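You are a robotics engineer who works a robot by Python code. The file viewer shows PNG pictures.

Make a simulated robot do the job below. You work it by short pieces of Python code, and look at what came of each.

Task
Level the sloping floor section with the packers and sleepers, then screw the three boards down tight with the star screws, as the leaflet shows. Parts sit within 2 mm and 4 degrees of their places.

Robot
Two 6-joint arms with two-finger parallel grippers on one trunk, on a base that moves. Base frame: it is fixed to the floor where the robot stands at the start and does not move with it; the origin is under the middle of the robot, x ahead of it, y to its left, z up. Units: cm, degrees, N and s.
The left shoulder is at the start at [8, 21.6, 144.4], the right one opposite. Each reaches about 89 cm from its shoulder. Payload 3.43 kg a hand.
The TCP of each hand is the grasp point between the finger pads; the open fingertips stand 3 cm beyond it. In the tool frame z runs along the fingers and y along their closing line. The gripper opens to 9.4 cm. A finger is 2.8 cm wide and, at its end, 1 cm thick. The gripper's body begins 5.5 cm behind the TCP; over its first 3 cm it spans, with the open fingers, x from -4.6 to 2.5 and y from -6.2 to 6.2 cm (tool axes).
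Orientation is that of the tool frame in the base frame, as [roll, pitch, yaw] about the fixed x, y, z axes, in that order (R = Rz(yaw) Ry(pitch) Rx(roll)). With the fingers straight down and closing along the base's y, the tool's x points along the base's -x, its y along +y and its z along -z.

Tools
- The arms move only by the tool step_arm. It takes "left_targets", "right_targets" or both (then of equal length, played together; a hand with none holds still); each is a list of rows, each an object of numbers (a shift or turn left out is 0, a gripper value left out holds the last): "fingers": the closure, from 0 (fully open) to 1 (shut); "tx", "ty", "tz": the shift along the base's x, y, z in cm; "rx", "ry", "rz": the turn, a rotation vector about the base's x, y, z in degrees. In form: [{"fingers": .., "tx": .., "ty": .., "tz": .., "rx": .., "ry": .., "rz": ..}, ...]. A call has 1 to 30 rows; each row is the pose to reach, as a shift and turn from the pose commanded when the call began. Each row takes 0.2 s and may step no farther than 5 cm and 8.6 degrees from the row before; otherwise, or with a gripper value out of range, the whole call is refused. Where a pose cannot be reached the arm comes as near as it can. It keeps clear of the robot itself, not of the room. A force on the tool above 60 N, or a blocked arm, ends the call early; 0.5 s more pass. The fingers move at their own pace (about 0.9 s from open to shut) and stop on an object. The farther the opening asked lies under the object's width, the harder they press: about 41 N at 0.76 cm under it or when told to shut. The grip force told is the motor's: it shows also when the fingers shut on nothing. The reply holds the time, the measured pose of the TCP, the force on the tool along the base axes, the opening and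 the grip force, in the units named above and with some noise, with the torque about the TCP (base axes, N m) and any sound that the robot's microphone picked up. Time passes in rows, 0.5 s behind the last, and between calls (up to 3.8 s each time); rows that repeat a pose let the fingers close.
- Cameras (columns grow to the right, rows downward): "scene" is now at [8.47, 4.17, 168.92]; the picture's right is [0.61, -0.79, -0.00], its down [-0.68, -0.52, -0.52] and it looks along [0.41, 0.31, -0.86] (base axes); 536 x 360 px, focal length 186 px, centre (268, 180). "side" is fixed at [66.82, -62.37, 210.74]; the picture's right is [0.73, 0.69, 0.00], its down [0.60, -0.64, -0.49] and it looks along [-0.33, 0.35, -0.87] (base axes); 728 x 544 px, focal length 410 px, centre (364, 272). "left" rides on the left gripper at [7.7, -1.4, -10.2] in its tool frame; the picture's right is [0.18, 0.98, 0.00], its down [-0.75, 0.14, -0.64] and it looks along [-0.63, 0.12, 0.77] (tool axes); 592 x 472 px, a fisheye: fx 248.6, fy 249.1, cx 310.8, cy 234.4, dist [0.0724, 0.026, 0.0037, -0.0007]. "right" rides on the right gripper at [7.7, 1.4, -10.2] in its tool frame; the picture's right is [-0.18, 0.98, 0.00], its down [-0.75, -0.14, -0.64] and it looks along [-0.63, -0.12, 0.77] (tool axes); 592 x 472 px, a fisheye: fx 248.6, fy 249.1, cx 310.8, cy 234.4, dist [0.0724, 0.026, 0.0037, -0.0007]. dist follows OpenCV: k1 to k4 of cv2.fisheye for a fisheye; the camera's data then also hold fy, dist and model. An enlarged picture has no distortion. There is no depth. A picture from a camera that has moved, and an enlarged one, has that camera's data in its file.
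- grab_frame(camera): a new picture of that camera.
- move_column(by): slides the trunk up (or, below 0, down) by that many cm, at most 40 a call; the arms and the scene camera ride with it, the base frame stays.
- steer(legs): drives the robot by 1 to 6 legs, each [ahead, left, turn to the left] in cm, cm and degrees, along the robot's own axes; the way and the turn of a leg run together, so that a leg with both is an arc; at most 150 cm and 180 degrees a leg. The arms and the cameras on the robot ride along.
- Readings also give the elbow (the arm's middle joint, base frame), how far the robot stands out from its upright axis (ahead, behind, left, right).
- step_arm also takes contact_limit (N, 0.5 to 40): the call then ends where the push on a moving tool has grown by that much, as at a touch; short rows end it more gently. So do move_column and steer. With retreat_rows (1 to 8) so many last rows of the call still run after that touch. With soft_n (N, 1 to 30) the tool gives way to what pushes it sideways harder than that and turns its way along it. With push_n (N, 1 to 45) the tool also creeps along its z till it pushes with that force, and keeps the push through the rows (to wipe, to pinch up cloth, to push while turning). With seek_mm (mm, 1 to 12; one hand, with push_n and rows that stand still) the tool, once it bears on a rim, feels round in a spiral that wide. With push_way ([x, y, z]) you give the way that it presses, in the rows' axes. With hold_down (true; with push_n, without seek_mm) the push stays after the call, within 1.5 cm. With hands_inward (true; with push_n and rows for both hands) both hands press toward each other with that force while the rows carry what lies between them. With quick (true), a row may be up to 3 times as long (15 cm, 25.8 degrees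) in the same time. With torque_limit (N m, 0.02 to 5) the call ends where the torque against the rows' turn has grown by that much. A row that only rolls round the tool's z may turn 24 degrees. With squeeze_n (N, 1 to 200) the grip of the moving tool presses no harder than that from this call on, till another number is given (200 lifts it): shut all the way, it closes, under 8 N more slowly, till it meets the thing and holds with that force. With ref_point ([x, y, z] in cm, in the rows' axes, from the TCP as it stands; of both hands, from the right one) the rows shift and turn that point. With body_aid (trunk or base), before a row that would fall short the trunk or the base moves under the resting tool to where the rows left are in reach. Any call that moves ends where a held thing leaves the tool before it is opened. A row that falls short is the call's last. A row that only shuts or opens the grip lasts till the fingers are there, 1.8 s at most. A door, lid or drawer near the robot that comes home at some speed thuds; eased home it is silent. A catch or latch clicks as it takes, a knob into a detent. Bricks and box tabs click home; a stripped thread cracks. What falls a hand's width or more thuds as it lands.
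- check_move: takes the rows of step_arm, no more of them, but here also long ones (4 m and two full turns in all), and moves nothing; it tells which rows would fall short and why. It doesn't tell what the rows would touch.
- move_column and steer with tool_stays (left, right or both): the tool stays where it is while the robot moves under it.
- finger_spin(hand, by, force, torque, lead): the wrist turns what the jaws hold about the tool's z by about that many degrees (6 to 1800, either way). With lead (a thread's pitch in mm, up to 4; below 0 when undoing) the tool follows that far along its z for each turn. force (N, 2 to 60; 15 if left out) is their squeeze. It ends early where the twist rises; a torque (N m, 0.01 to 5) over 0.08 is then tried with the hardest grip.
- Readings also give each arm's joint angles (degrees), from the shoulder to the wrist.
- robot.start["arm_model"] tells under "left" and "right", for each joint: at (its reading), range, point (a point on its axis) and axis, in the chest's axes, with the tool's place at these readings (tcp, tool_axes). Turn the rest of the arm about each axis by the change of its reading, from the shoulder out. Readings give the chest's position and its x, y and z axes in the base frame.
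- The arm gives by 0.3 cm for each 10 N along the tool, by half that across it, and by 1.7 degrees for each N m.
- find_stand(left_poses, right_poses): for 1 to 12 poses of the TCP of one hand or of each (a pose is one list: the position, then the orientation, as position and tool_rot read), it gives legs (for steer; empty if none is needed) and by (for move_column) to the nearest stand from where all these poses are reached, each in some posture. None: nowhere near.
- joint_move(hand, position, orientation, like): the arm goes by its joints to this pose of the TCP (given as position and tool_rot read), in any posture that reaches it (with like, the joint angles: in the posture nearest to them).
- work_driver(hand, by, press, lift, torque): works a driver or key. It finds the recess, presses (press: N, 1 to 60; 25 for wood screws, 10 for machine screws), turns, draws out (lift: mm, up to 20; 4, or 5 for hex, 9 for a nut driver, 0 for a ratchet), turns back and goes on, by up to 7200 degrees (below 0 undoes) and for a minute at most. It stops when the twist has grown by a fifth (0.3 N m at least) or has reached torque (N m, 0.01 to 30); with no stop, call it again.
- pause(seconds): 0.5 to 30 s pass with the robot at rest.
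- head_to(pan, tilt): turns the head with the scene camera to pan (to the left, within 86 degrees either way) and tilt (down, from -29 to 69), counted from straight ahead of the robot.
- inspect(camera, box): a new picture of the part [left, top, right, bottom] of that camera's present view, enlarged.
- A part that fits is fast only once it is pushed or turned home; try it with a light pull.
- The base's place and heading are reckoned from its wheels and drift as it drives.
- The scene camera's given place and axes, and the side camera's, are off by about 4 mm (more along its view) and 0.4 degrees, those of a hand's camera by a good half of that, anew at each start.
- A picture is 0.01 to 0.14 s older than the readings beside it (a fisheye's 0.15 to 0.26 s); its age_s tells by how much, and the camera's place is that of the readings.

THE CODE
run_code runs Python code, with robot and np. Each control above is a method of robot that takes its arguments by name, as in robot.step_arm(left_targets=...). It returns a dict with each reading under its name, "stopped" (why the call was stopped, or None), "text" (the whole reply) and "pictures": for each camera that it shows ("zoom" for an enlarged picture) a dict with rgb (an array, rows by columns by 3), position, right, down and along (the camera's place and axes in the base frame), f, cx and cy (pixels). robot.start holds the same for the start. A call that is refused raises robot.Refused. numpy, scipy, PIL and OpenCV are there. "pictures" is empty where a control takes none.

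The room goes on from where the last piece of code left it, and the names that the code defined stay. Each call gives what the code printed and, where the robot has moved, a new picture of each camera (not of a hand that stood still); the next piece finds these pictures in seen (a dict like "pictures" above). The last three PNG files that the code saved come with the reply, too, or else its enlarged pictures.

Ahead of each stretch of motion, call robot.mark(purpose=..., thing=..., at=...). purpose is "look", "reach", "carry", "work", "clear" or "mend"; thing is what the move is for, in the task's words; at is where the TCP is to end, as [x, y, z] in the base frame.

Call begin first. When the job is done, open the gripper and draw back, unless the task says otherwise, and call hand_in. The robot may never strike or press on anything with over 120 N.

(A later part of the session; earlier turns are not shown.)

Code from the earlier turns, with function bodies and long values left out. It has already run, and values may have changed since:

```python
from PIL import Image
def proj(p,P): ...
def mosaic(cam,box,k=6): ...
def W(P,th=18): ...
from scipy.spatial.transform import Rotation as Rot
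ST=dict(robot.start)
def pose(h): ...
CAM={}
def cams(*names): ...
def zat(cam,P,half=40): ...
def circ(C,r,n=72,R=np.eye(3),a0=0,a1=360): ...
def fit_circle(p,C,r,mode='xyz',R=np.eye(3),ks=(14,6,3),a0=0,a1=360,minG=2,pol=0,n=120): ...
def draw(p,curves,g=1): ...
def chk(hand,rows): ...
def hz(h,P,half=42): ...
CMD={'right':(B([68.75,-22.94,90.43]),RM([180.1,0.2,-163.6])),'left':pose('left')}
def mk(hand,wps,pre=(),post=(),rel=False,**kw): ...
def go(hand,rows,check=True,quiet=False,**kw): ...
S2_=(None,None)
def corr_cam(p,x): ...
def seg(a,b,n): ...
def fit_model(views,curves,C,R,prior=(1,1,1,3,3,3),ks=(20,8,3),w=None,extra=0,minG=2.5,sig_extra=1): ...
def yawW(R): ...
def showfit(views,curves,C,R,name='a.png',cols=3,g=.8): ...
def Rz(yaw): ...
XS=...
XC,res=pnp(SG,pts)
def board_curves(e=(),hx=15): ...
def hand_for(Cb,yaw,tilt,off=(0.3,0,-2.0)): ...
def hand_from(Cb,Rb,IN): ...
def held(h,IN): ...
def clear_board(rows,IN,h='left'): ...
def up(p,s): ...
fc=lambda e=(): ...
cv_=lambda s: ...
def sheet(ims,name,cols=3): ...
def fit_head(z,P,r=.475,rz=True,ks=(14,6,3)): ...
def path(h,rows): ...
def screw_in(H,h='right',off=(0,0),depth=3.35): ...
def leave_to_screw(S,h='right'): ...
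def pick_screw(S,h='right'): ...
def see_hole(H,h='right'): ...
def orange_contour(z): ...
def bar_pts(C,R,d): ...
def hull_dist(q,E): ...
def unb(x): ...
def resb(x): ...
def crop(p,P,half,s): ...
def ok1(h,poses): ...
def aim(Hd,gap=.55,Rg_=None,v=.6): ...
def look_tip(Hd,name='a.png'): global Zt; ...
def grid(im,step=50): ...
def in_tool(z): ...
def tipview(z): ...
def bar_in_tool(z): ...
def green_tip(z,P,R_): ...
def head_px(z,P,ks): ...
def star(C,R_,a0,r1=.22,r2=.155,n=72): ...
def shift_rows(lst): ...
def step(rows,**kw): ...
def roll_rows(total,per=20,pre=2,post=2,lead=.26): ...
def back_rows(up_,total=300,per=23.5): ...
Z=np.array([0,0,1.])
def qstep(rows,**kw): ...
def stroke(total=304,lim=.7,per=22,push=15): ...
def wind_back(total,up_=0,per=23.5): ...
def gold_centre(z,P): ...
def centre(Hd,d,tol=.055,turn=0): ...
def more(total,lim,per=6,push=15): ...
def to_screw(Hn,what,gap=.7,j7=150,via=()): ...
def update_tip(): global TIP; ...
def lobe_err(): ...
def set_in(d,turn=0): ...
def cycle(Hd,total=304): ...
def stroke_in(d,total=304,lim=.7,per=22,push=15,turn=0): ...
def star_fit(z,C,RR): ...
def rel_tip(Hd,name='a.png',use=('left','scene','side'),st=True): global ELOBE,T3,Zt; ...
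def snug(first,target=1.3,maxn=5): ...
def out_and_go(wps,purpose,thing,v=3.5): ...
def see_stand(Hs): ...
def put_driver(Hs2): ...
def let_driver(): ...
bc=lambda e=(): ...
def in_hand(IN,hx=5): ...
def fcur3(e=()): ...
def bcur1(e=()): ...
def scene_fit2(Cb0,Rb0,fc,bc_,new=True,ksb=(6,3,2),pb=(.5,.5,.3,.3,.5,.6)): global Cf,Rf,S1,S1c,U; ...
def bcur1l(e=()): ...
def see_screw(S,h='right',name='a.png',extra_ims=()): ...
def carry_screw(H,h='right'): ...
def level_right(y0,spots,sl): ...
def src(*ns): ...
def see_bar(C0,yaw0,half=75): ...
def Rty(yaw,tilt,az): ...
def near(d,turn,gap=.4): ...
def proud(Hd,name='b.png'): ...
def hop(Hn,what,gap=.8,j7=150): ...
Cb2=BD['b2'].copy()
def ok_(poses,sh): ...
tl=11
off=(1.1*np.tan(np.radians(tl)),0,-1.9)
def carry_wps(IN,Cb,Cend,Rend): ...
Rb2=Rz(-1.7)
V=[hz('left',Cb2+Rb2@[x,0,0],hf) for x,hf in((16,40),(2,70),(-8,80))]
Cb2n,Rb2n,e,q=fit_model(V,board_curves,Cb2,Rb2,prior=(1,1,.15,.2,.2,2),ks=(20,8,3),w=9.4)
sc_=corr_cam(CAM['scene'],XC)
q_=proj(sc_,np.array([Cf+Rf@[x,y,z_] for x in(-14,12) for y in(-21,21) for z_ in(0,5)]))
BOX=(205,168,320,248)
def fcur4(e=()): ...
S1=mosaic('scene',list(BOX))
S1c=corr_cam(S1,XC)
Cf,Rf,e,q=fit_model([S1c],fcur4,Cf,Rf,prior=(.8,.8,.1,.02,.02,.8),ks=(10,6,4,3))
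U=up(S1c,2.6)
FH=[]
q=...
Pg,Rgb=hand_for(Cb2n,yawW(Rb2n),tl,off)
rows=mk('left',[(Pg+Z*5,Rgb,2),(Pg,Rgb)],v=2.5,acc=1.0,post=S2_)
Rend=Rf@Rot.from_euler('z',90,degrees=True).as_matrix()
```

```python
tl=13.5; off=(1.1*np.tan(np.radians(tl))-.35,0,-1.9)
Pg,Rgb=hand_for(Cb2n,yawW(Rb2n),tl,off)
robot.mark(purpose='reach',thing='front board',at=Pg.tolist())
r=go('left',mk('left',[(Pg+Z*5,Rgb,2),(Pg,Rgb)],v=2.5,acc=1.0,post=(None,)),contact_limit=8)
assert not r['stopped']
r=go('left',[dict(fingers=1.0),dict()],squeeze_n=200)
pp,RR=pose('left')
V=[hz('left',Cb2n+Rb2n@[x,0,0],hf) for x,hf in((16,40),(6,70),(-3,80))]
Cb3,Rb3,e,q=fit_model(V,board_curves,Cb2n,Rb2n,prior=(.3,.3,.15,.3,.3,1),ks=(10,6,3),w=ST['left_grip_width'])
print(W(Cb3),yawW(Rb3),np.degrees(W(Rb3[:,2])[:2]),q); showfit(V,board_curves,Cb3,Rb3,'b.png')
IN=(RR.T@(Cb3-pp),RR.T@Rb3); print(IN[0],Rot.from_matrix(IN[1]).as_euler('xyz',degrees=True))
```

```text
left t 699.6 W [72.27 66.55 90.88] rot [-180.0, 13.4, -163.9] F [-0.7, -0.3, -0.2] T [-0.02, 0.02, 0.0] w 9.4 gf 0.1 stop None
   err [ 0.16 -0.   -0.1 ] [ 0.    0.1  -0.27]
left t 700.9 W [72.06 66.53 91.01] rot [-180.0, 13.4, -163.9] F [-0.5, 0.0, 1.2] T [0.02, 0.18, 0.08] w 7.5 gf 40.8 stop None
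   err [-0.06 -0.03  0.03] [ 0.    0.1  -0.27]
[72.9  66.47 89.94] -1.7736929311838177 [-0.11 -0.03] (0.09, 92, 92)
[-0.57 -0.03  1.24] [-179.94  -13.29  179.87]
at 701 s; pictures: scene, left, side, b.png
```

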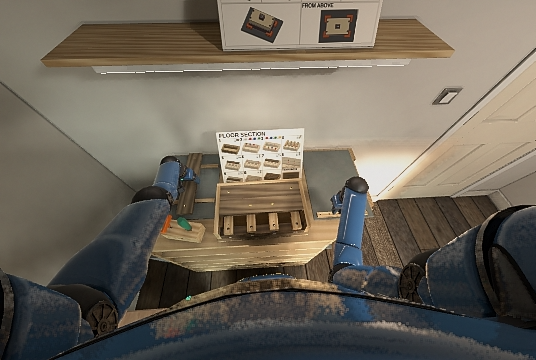

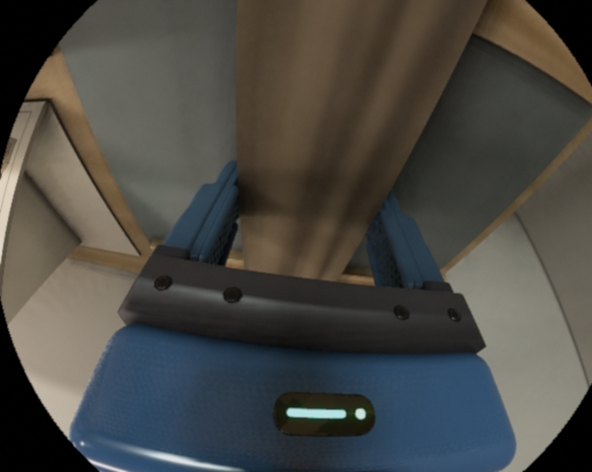

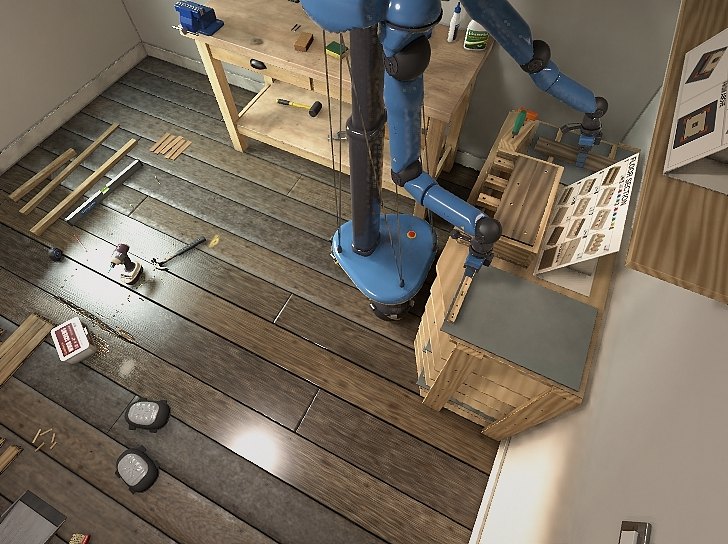

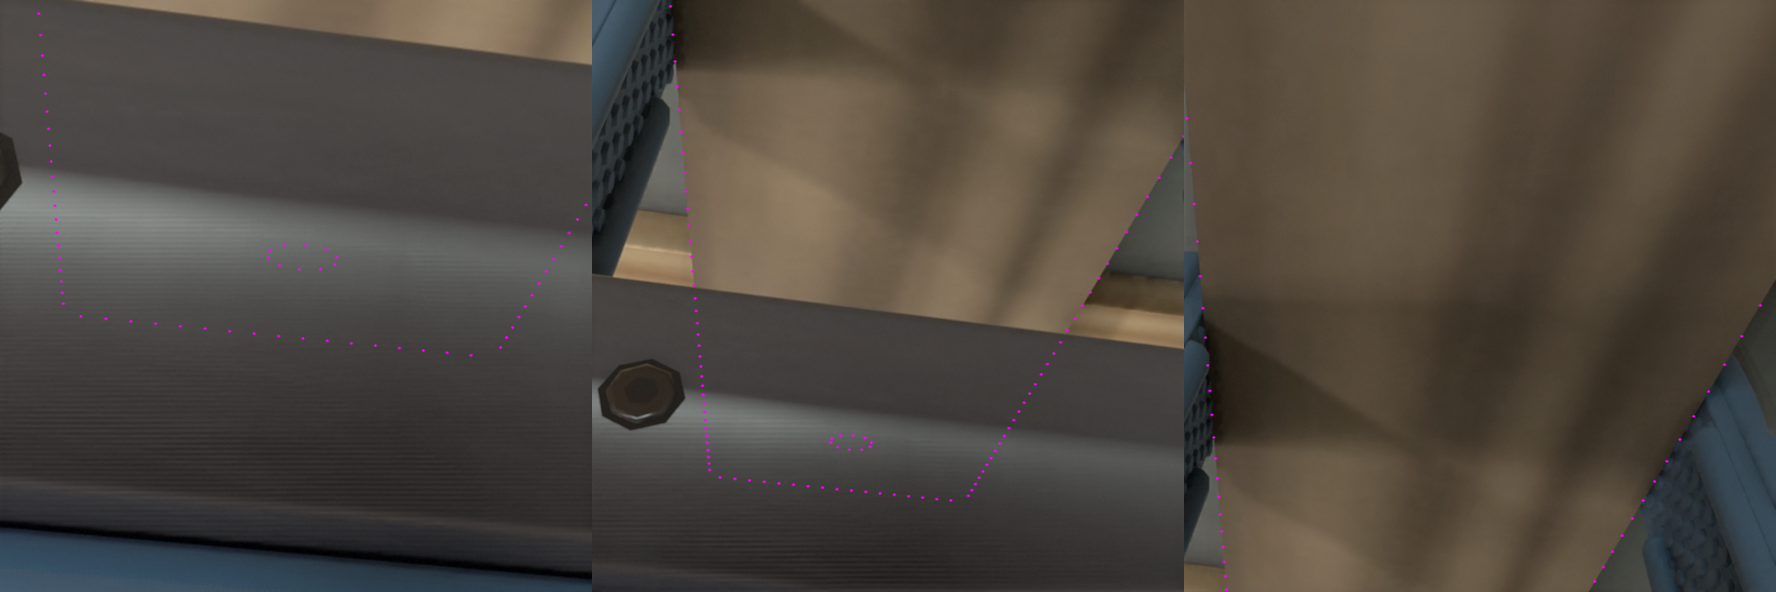

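```python
Cend=Cf+Rf@[-9.3,0,4.4]
wps=carry_wps(IN,Cb3,Cend,Rend)
rows=mk('left',wps,v=3.6,w=7,acc=1.0,post=S2_); print(len(rows))
cl=clear_board(rows,IN); print(np.round(cl.min(0),1)); t=chk('left',rows); print(t)
if 'every row' in t and (cl.min(0)>[4,3,4,1.2,.8]).all():
    robot.mark(purpose='carry',thing='front board',at=hand_from(Cf+Rf@[-9.3,0,1.8],Rend,IN)[0].tolist())
    r=go('left',rows)
    S1=mosaic('scene',list(BOX)); S1c=corr_cam(S1,XC); U=up(S1c,2.6); Ch,Rh=held('left',IN)
    Image.fromarray(draw(U,[P[::4]@Rh.T+Ch for P,_ in board_curves()],.8)).save('a.png')
```

```text
24
[5.2 3.7 5.9 1.4 1. ]
every row is in reach
left t 705.8 W [ 42.74  28.67 100.44] rot [179.6, 13.2, -72.8] F [0.0, 0.0, -2.0] T [-0.02, -0.01, -0.03] w 7.5 gf 40.9 stop None
   err [ 0.03 -0.   -0.1 ] [-0.14  0.29 -0.06]
at 706 s; pictures: scene, left, side, a.png
```

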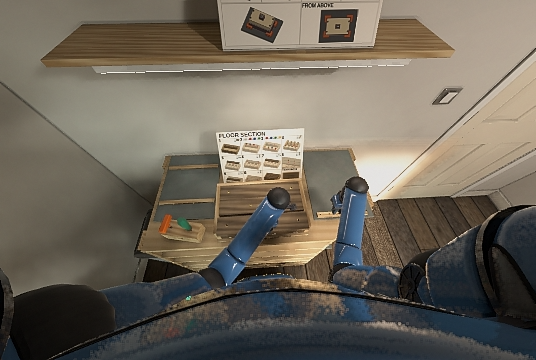

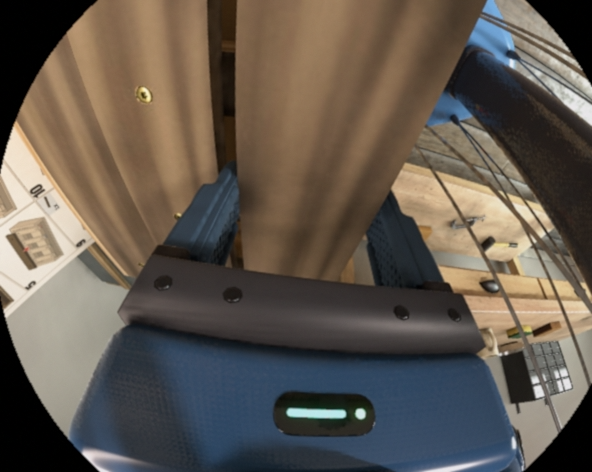

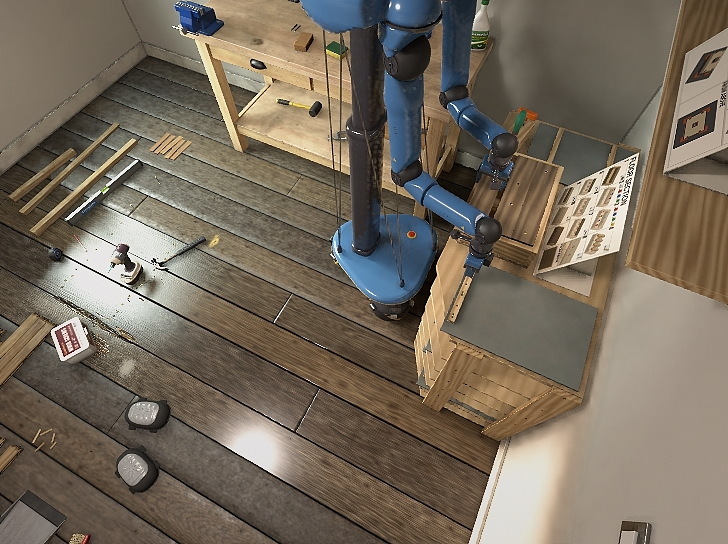

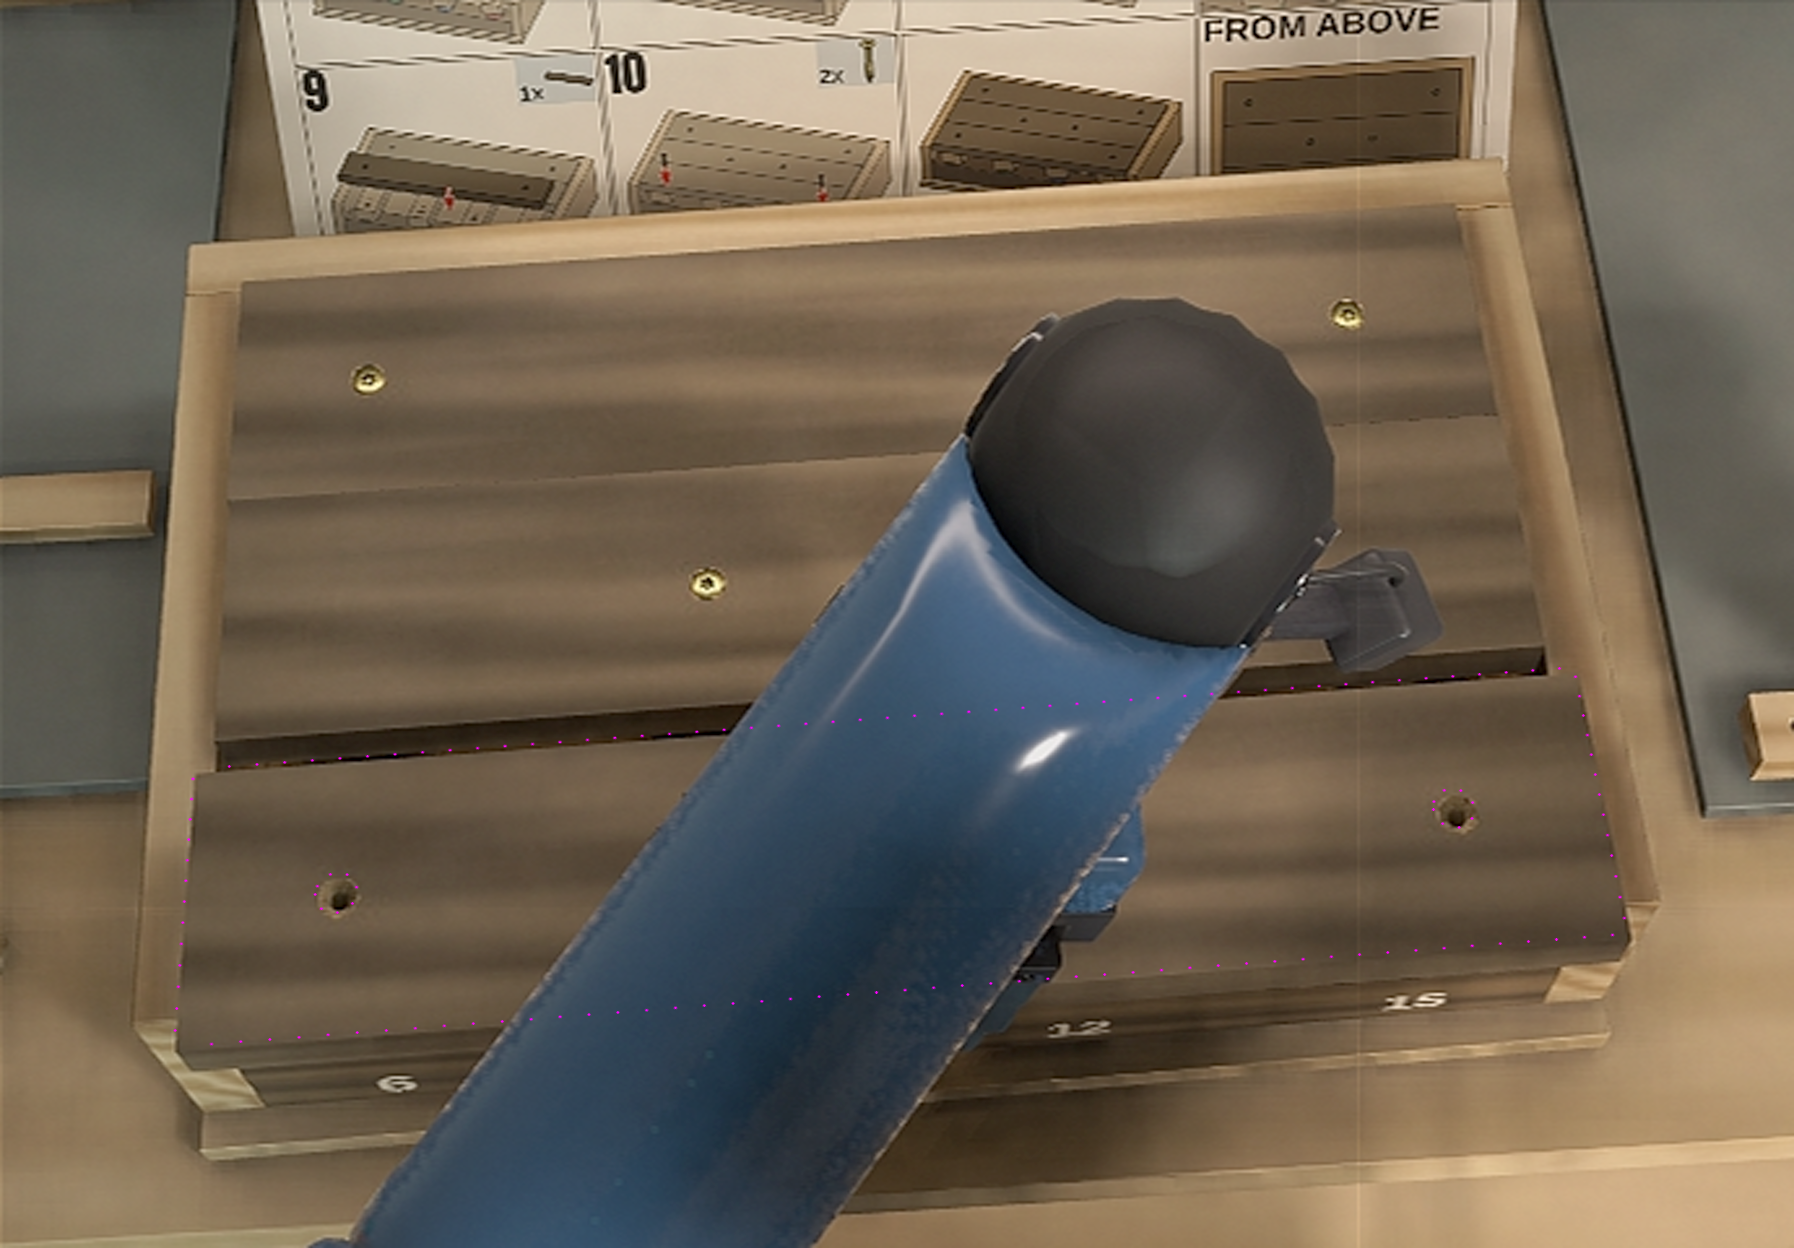

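```python
ref=np.array([[7.62,15,1.8],[7.62,-15,1.8],[0,5,1.8],[-7.6,15,0],[-7.6,-15,0]])
print(np.round(proj(U,ref@Rf.T+Cf),1))
def bcur2(e=()):
    L=19; w=3.785
    return [(seg([a,w,0],[b,w,0],60),.4) for a,b in((10.6,18.6),(-18.6,-4.5))]+[(seg([a,-w,0],[b,-w,0],60),.4) for a,b in((4.8,18.6),(-18.6,-10))]+[(seg([s*L,-3.3,0],[s*L,3.5,0],50),1) for s in(-1,1)]+[(circ([s*15,0,0],.515,30),1) for s in(-1,1)]
def fcur5(e=()):
    return [(circ([7.62,s*15,1.8],.5,24),.7) for s in(-1,1)]+[(circ([0,5,1.8],.5,24),.7)]+[(seg([-3.3,s*19,1.8],[11,s*19,1.8],80),.5) for s in(-1,1)]+[(seg([-3.785,a,1.8],[-3.785,b,1.8],60),.4) for a,b in((4.5,18.6),(-18.6,-15.8))]
C2,R2,e,q=fit_model([S1c],bcur2,Ch,Rh,prior=(.5,.5,.3,.3,.5,.6),ks=(6,3,2)); print('board',W(C2),round(yawW(R2),2),np.degrees(W(R2[:,2])[:2]),q)
print('board in frame',Rf.T@(C2-Cf),round(yawW(R2)-yawW(Rf),2))
C5,R5,e,q=fit_model([S1c],fcur5,Cf,Rf,prior=(.6,.6,.01,.02,.02,.6),ks=(3,2,2)); print('laid boards in frame',Rf.T@(C5-Cf),yawW(R5)-yawW(Rf),q)
Image.fromarray(draw(U,[P[::2]@R5.T+C5 for P,_ in fcur5()]+[P[::2]@R2.T+C2 for P,_ in bcur2()],.8)).save('a.png')
cams('side'); zs=[corr_cam(zat('side',Cf+Rf@[-9,s*19,2],22),XS) for s in(1,-1)]
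sheet([draw(z_,[P[::2]@R2.T+C2 for P,_ in bcur2()]+[seg(Cf+Rf@[-12,s*19.1,1.2],Cf+Rf@[0,s*19.1,1.2],40) for s in(1,-1)],.8) for z_ in zs],'b.png')
```

```text
[[ 372.3  379.1]
 [1351.   312.8]
 [ 709.3  585.3]
 [ 366.   885.1]
 [1422.3  805.1]]
board [42.58 29.44 99.48] 89.29 [0.43 0.09] (0.1, 357, 359)
board in frame [-9.48 -0.08  4.41] 89.82
laid boards in frame [0.02 0.1  0.  ] -0.07377881549641185 (0.12, 295, 297)
at 706 s; pictures: a.png, b.png
```

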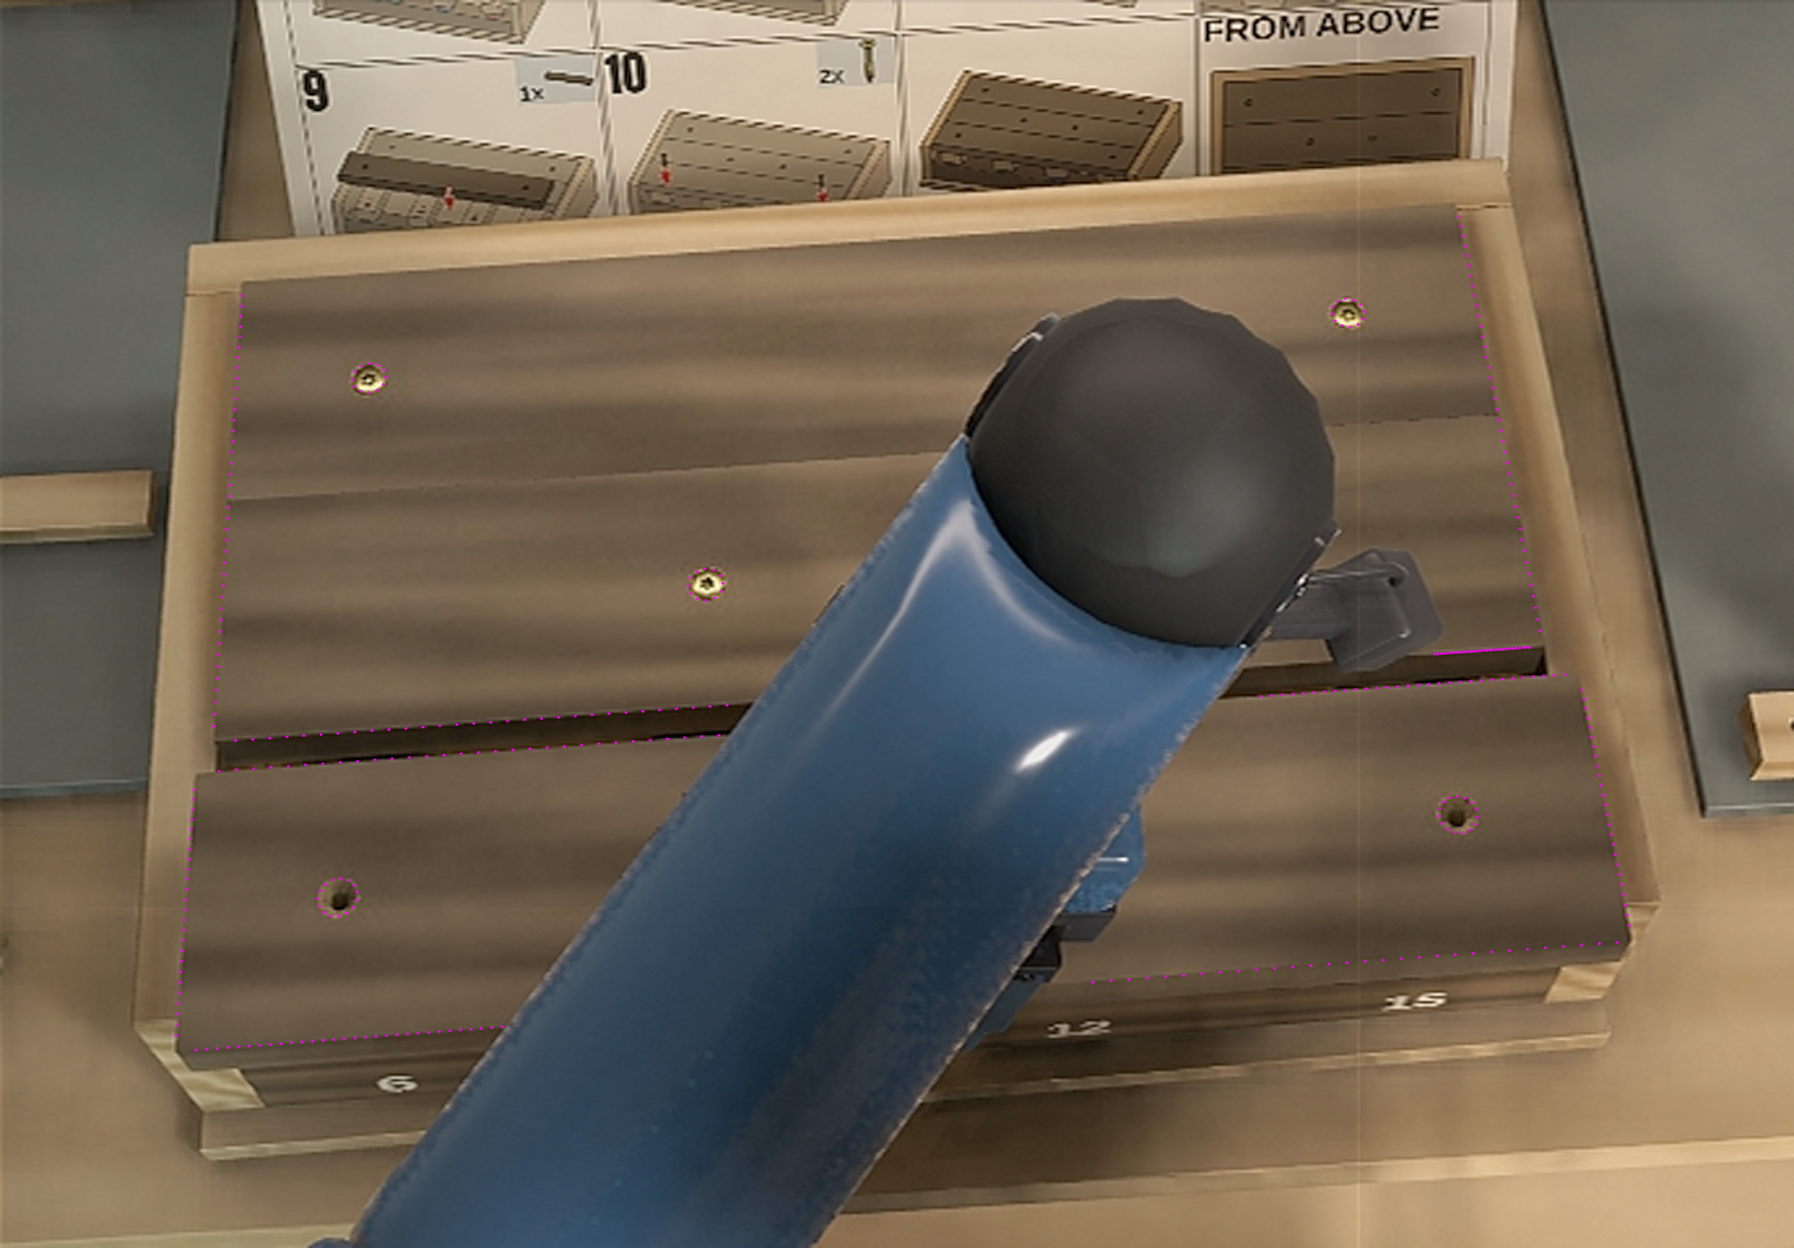

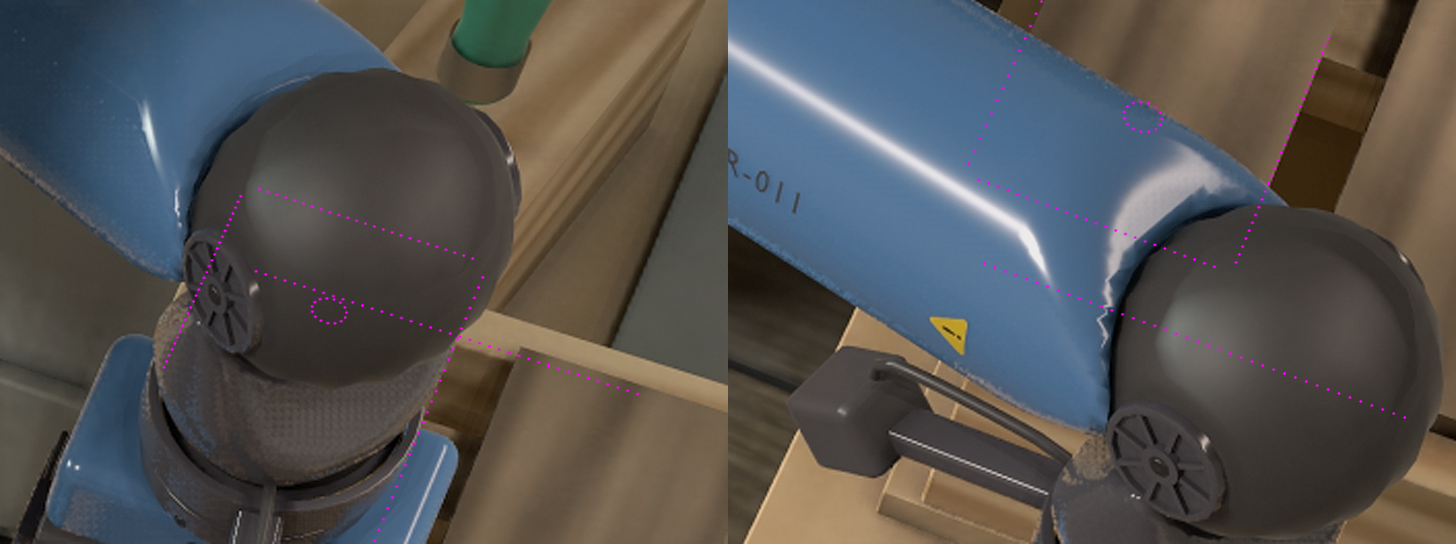

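```python
def wcur(e=(0,0)):
    return [(seg([-11.0,s*(20.9+e[0]),1.2],[12,s*(20.9+e[0]),1.2],120),1) for s in(-1,1)]
Cw,Rw,e,q=fit_model([S1c],wcur,Cf,Rf,prior=(.01,.6,.01,.02,.02,.6),ks=(10,6,3),extra=1); print('walls in frame',Rf.T@(Cw-Cf),yawW(Rw)-yawW(Rf),e,q)
for x in(-11,-7.6,0,7.6): print(x,(Rf.T@(Cw+Rw@[x,0,0]-Cf))[1].round(3))
ims=[]
for P in([-10.5,19.5,1.2],[-3.8,19.5,1.2],[10,19.5,1.2],[-10.5,-19.5,1.2],[-3.8,-19.5,1.2],[10,-19.5,1.2]):
    z_=crop(S1c,Cf+Rf@P,50,5.5)
    ims.append(draw(z_,[Q@Rw.T+Cw for Q,_ in wcur(e)]+[seg(Cw+Rw@[-12,s*19.1,1.2],Cw+Rw@[11,s*19.1,1.2],60) for s in(1,-1)],.8))
sheet(ims,'a.png')
```

```text
walls in frame [-0.    0.06 -0.  ] 0.23688595936428924 [-0.] (0.18, 219, 222)
-11 0.01
-7.6 0.025
0 0.056
7.6 0.087
at 706 s; pictures: a.png
```

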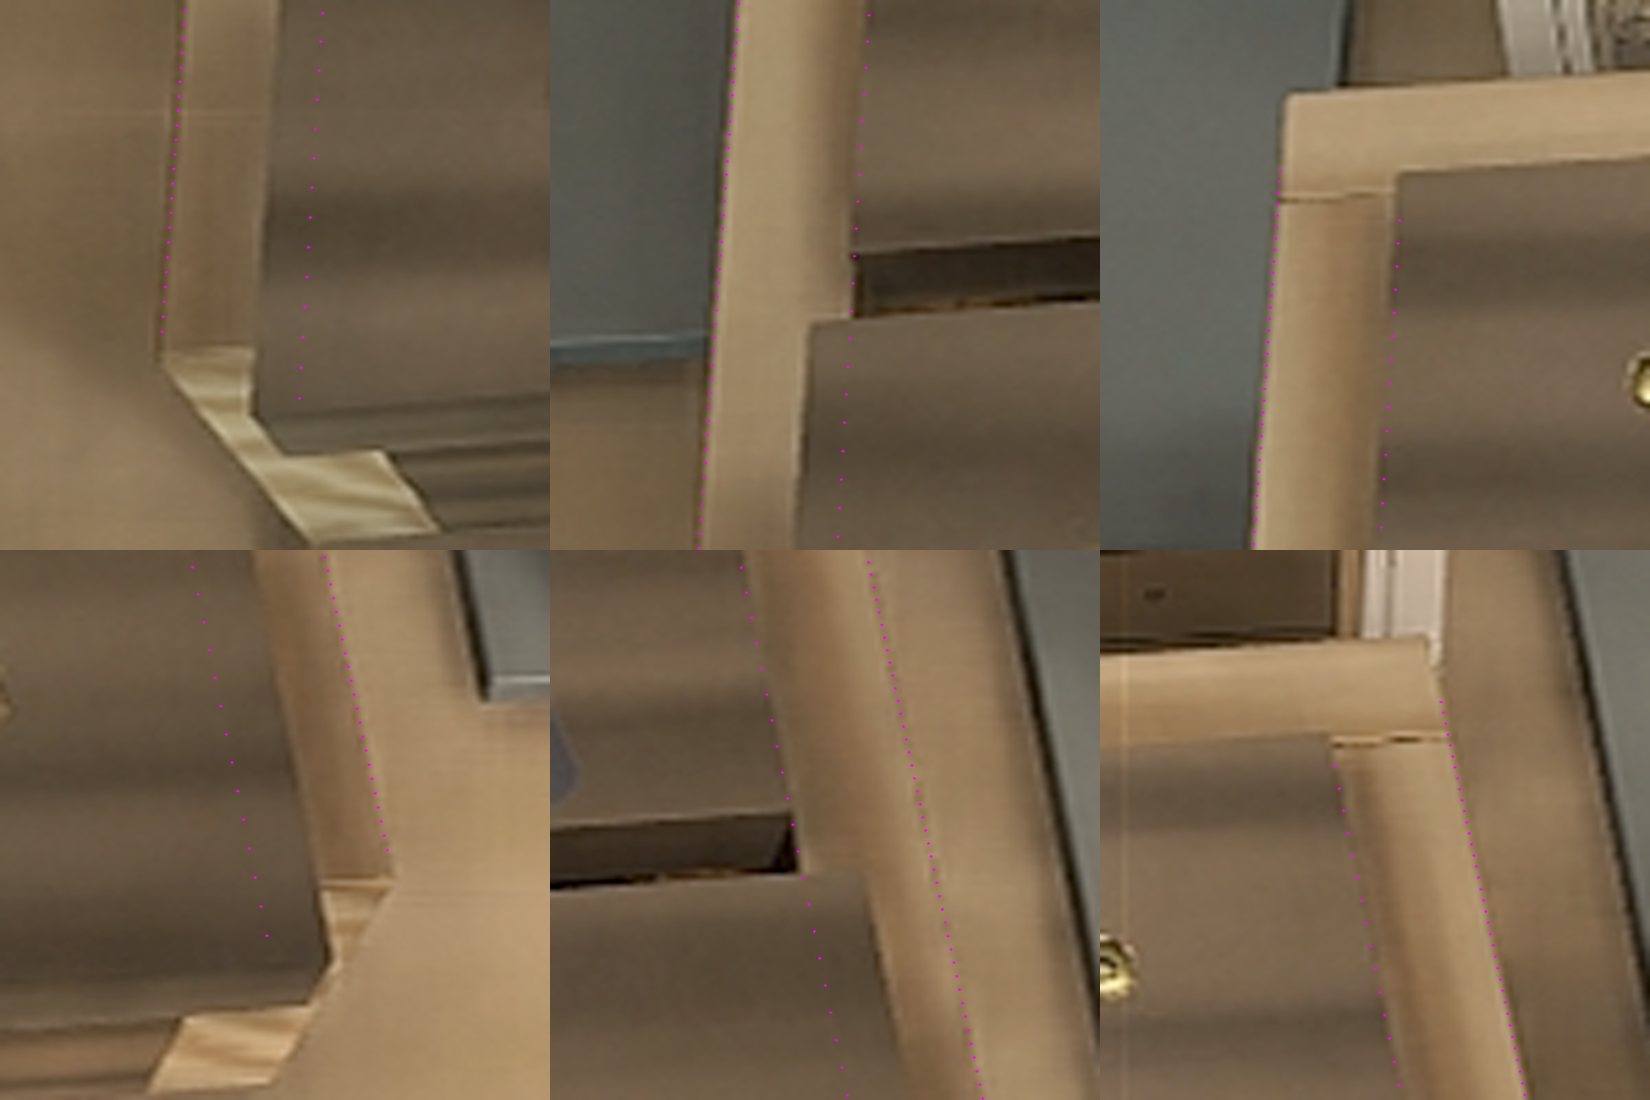

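```python
def board_now(Cb0,Rb0,name='a.png',pb=(.5,.5,.3,.3,.5,.6),ks=(6,3,2),bcv=None):
    global S1,S1c,U
    bcv=bcv or bcur2
    S1=mosaic('scene',list(BOX)); S1c=corr_cam(S1,XC); U=up(S1c,2.6)
    Cw_,Rw_,e,q=fit_model([S1c],wcur,Cw,Rw,prior=(.01,.6,.01,.02,.02,.6),ks=(4,3),extra=1,sig_extra=.02)
    C5_,R5_,e,q5=fit_model([S1c],fcur5,C5,R5,prior=(.6,.6,.01,.02,.02,.6),ks=(3,2,2))
    C2,R2,e,q2=fit_model([S1c],bcv,Cb0,Rb0,prior=pb,ks=ks)
    a=Rw_.T@(C2-Cw_); b=R5_.T@(C2-C5_)
    print('board: x from laid boards %.3f  y from walls %.3f (from laid boards %.3f) z %.2f  yaw from laid boards %.2f'%(b[0],a[1],b[1],a[2],yawW(R2)-yawW(R5_)-90),np.degrees(W(R2[:,2])[:2]),q,q5,q2)
    Image.fromarray(draw(U,[P[::2]@R5_.T+C5_ for P,_ in fcur5()]+[P[::2]@R2.T+C2 for P,_ in bcv()],.8)).save(name)
    return C2,R2,b[0],a[1],a[2],yawW(R2)-yawW(R5_)-90
def nudge(dx,dy,dz,dyaw,Cb,n=3,**kw):
    pp,RR=CMD['left']; Q=Rot.from_euler('z',dyaw,degrees=True).as_matrix()
    p1=Cb+Rf@[dx,dy,dz]+Q@(pp-Cb)
    return go('left',mk('left',[(p1,Q@RR)],v=.6,acc=.6,post=S2_),**kw)
r=nudge(.13,.10,-1.05,.11,C2,contact_limit=5)
C2,R2,bx,by,bz,byaw=board_now(C2+Rf@[.13,.1,-1.05],R2)
```

```text
left t 707.0 W [42.91 28.7  99.43] rot [179.6, 13.2, -72.8] F [0.6, 0.1, -2.8] T [-0.03, -0.01, -0.02] w 7.5 gf 40.9 stop None
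   err [ 0.07 -0.07 -0.06] [-0.14  0.29 -0.17]
board: x from laid boards -9.370  y from walls 0.059 (from laid boards -0.050) z 3.35  yaw from laid boards -0.13 [0.43 0.09] (0.18, 223, 229) (0.1, 287, 289) (0.1, 353, 358)
at 707 s; pictures: scene, left, side, a.png
```

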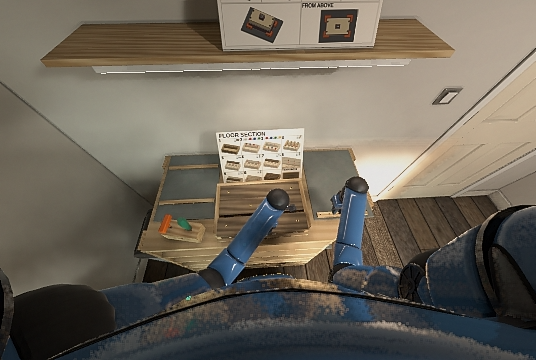

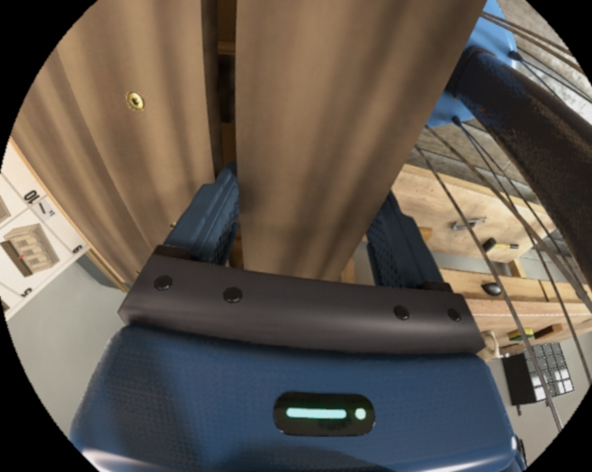

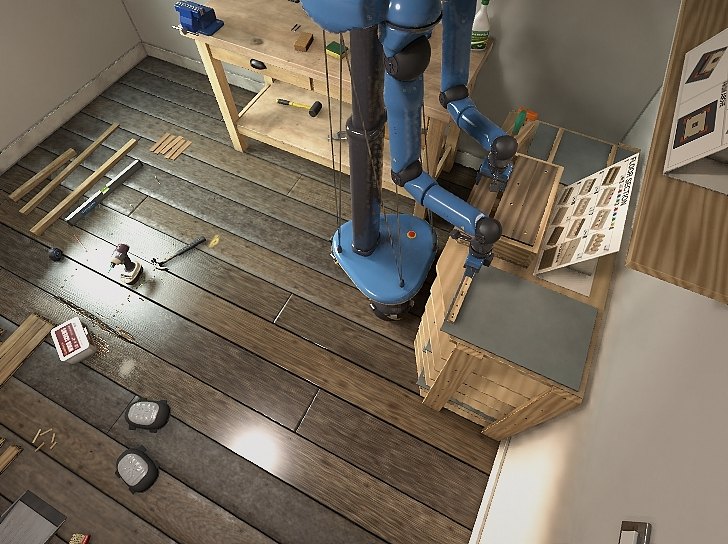

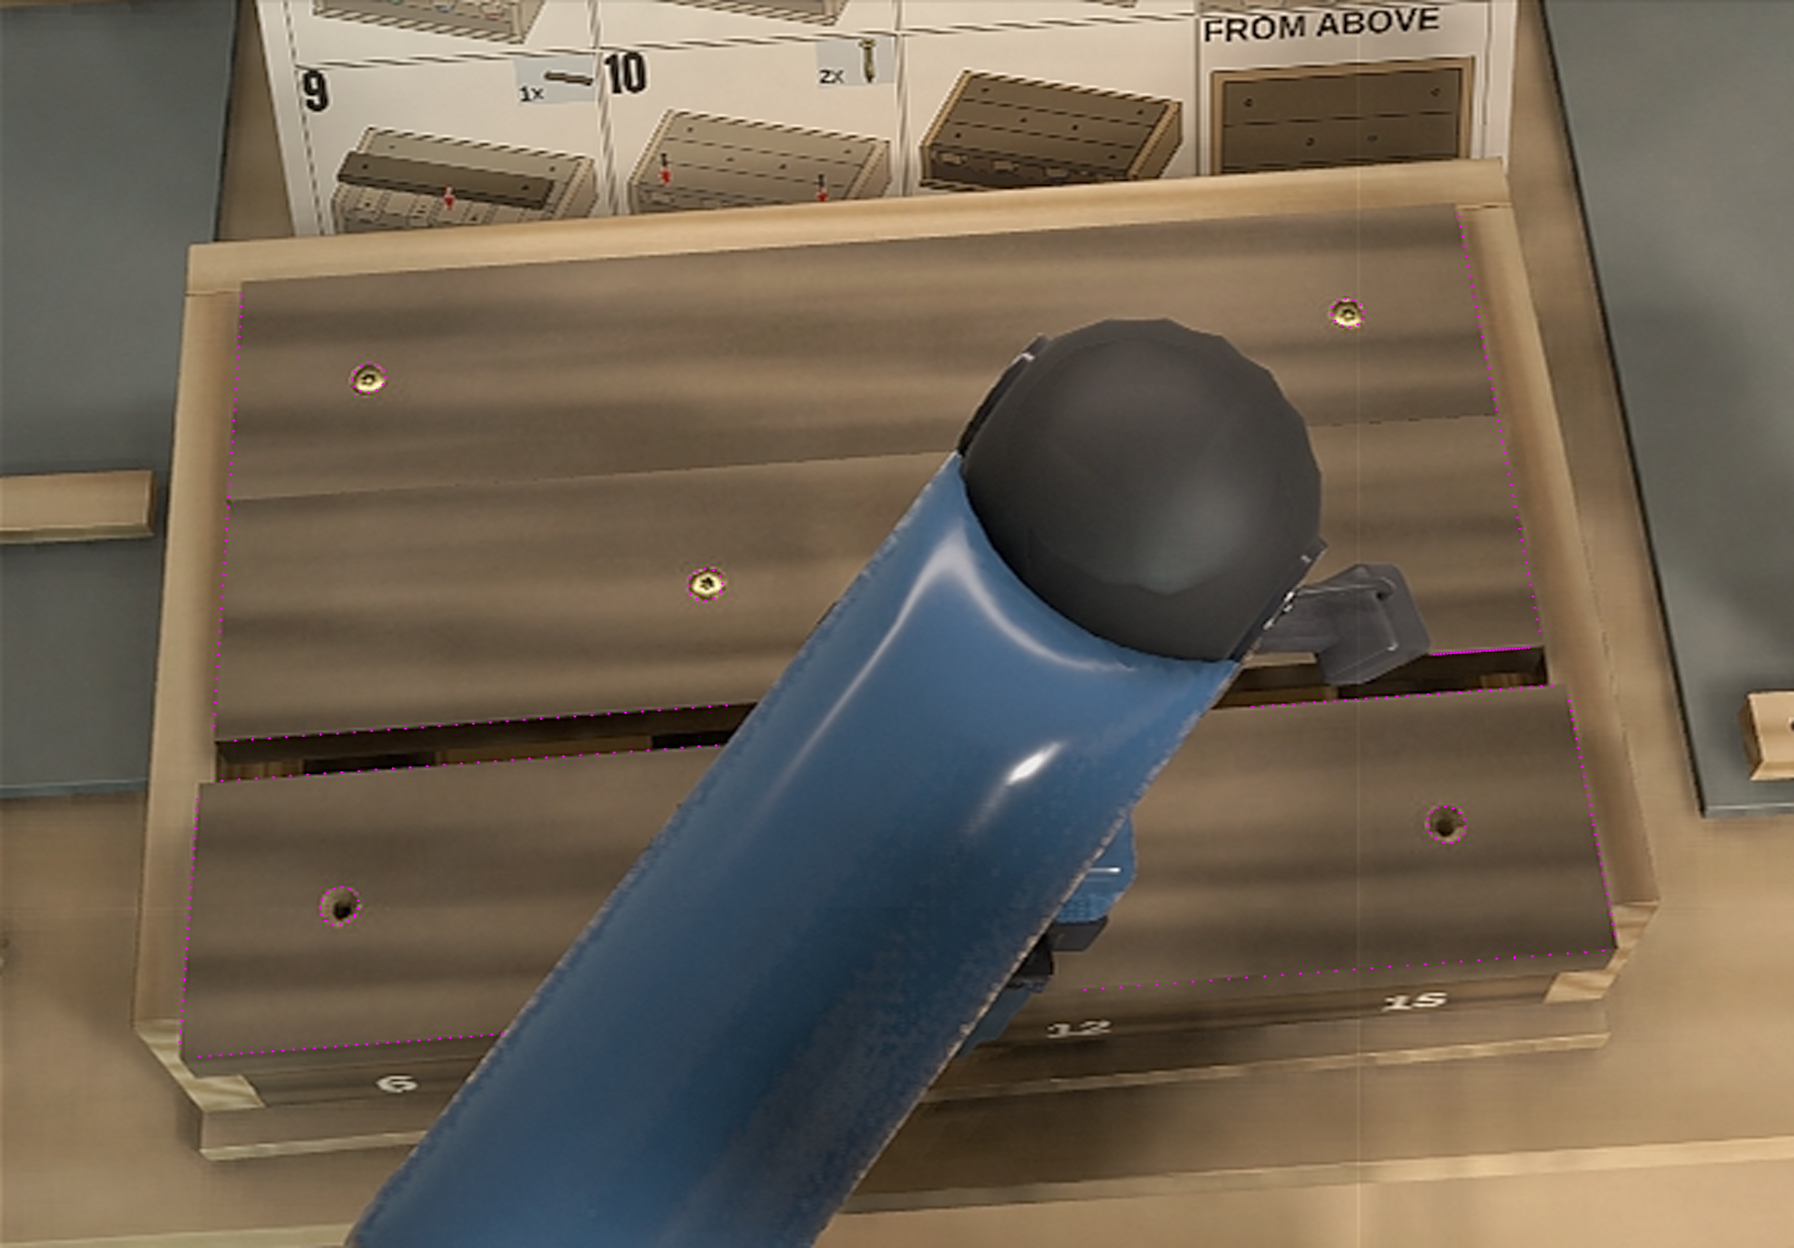

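```python
pp,RR=CMD['left']; Q=Rot.from_euler('z',.1,degrees=True).as_matrix()
p1=C2+Rf@[0,-.05,0]+Q@(pp-C2)
rows=mk('left',[(p1-Z*.12,Q@RR,.05),(p1-Z*1.72,Q@RR)],v=.3,acc=.4,post=(None,))
r=go('left',rows,contact_limit=4)
C2,R2,bx,by,bz,byaw=board_now(C2-Z*(pp[2]-pose('left')[0][2]),R2)
```

```text
left t 708.7 W [42.87 28.75 98.49] rot [-180.0, 12.6, -72.9] F [0.2, 1.2, -2.9] T [-0.09, -0.07, 0.05] w 7.5 gf 40.9 stop stopped in row 6 (left hand): the force on the tool changed by as much as was asked; the commanded pose now lies on the row's line, as far along as the tool got
   err [0. 0. 0.] [0. 0. 0.]
  | stopped in row 6 (left hand): the force on the tool changed by as much as was asked; the commanded pose now lies on the row's line, as far along as the tool got
board: x from laid boards -9.301  y from walls -0.108 (from laid boards -0.206) z 2.39  yaw from laid boards 0.17 [0.42 0.27] (0.18, 220, 223) (0.11, 291, 291) (0.17, 330, 337)
at 709 s; pictures: scene, left, side, a.png
```

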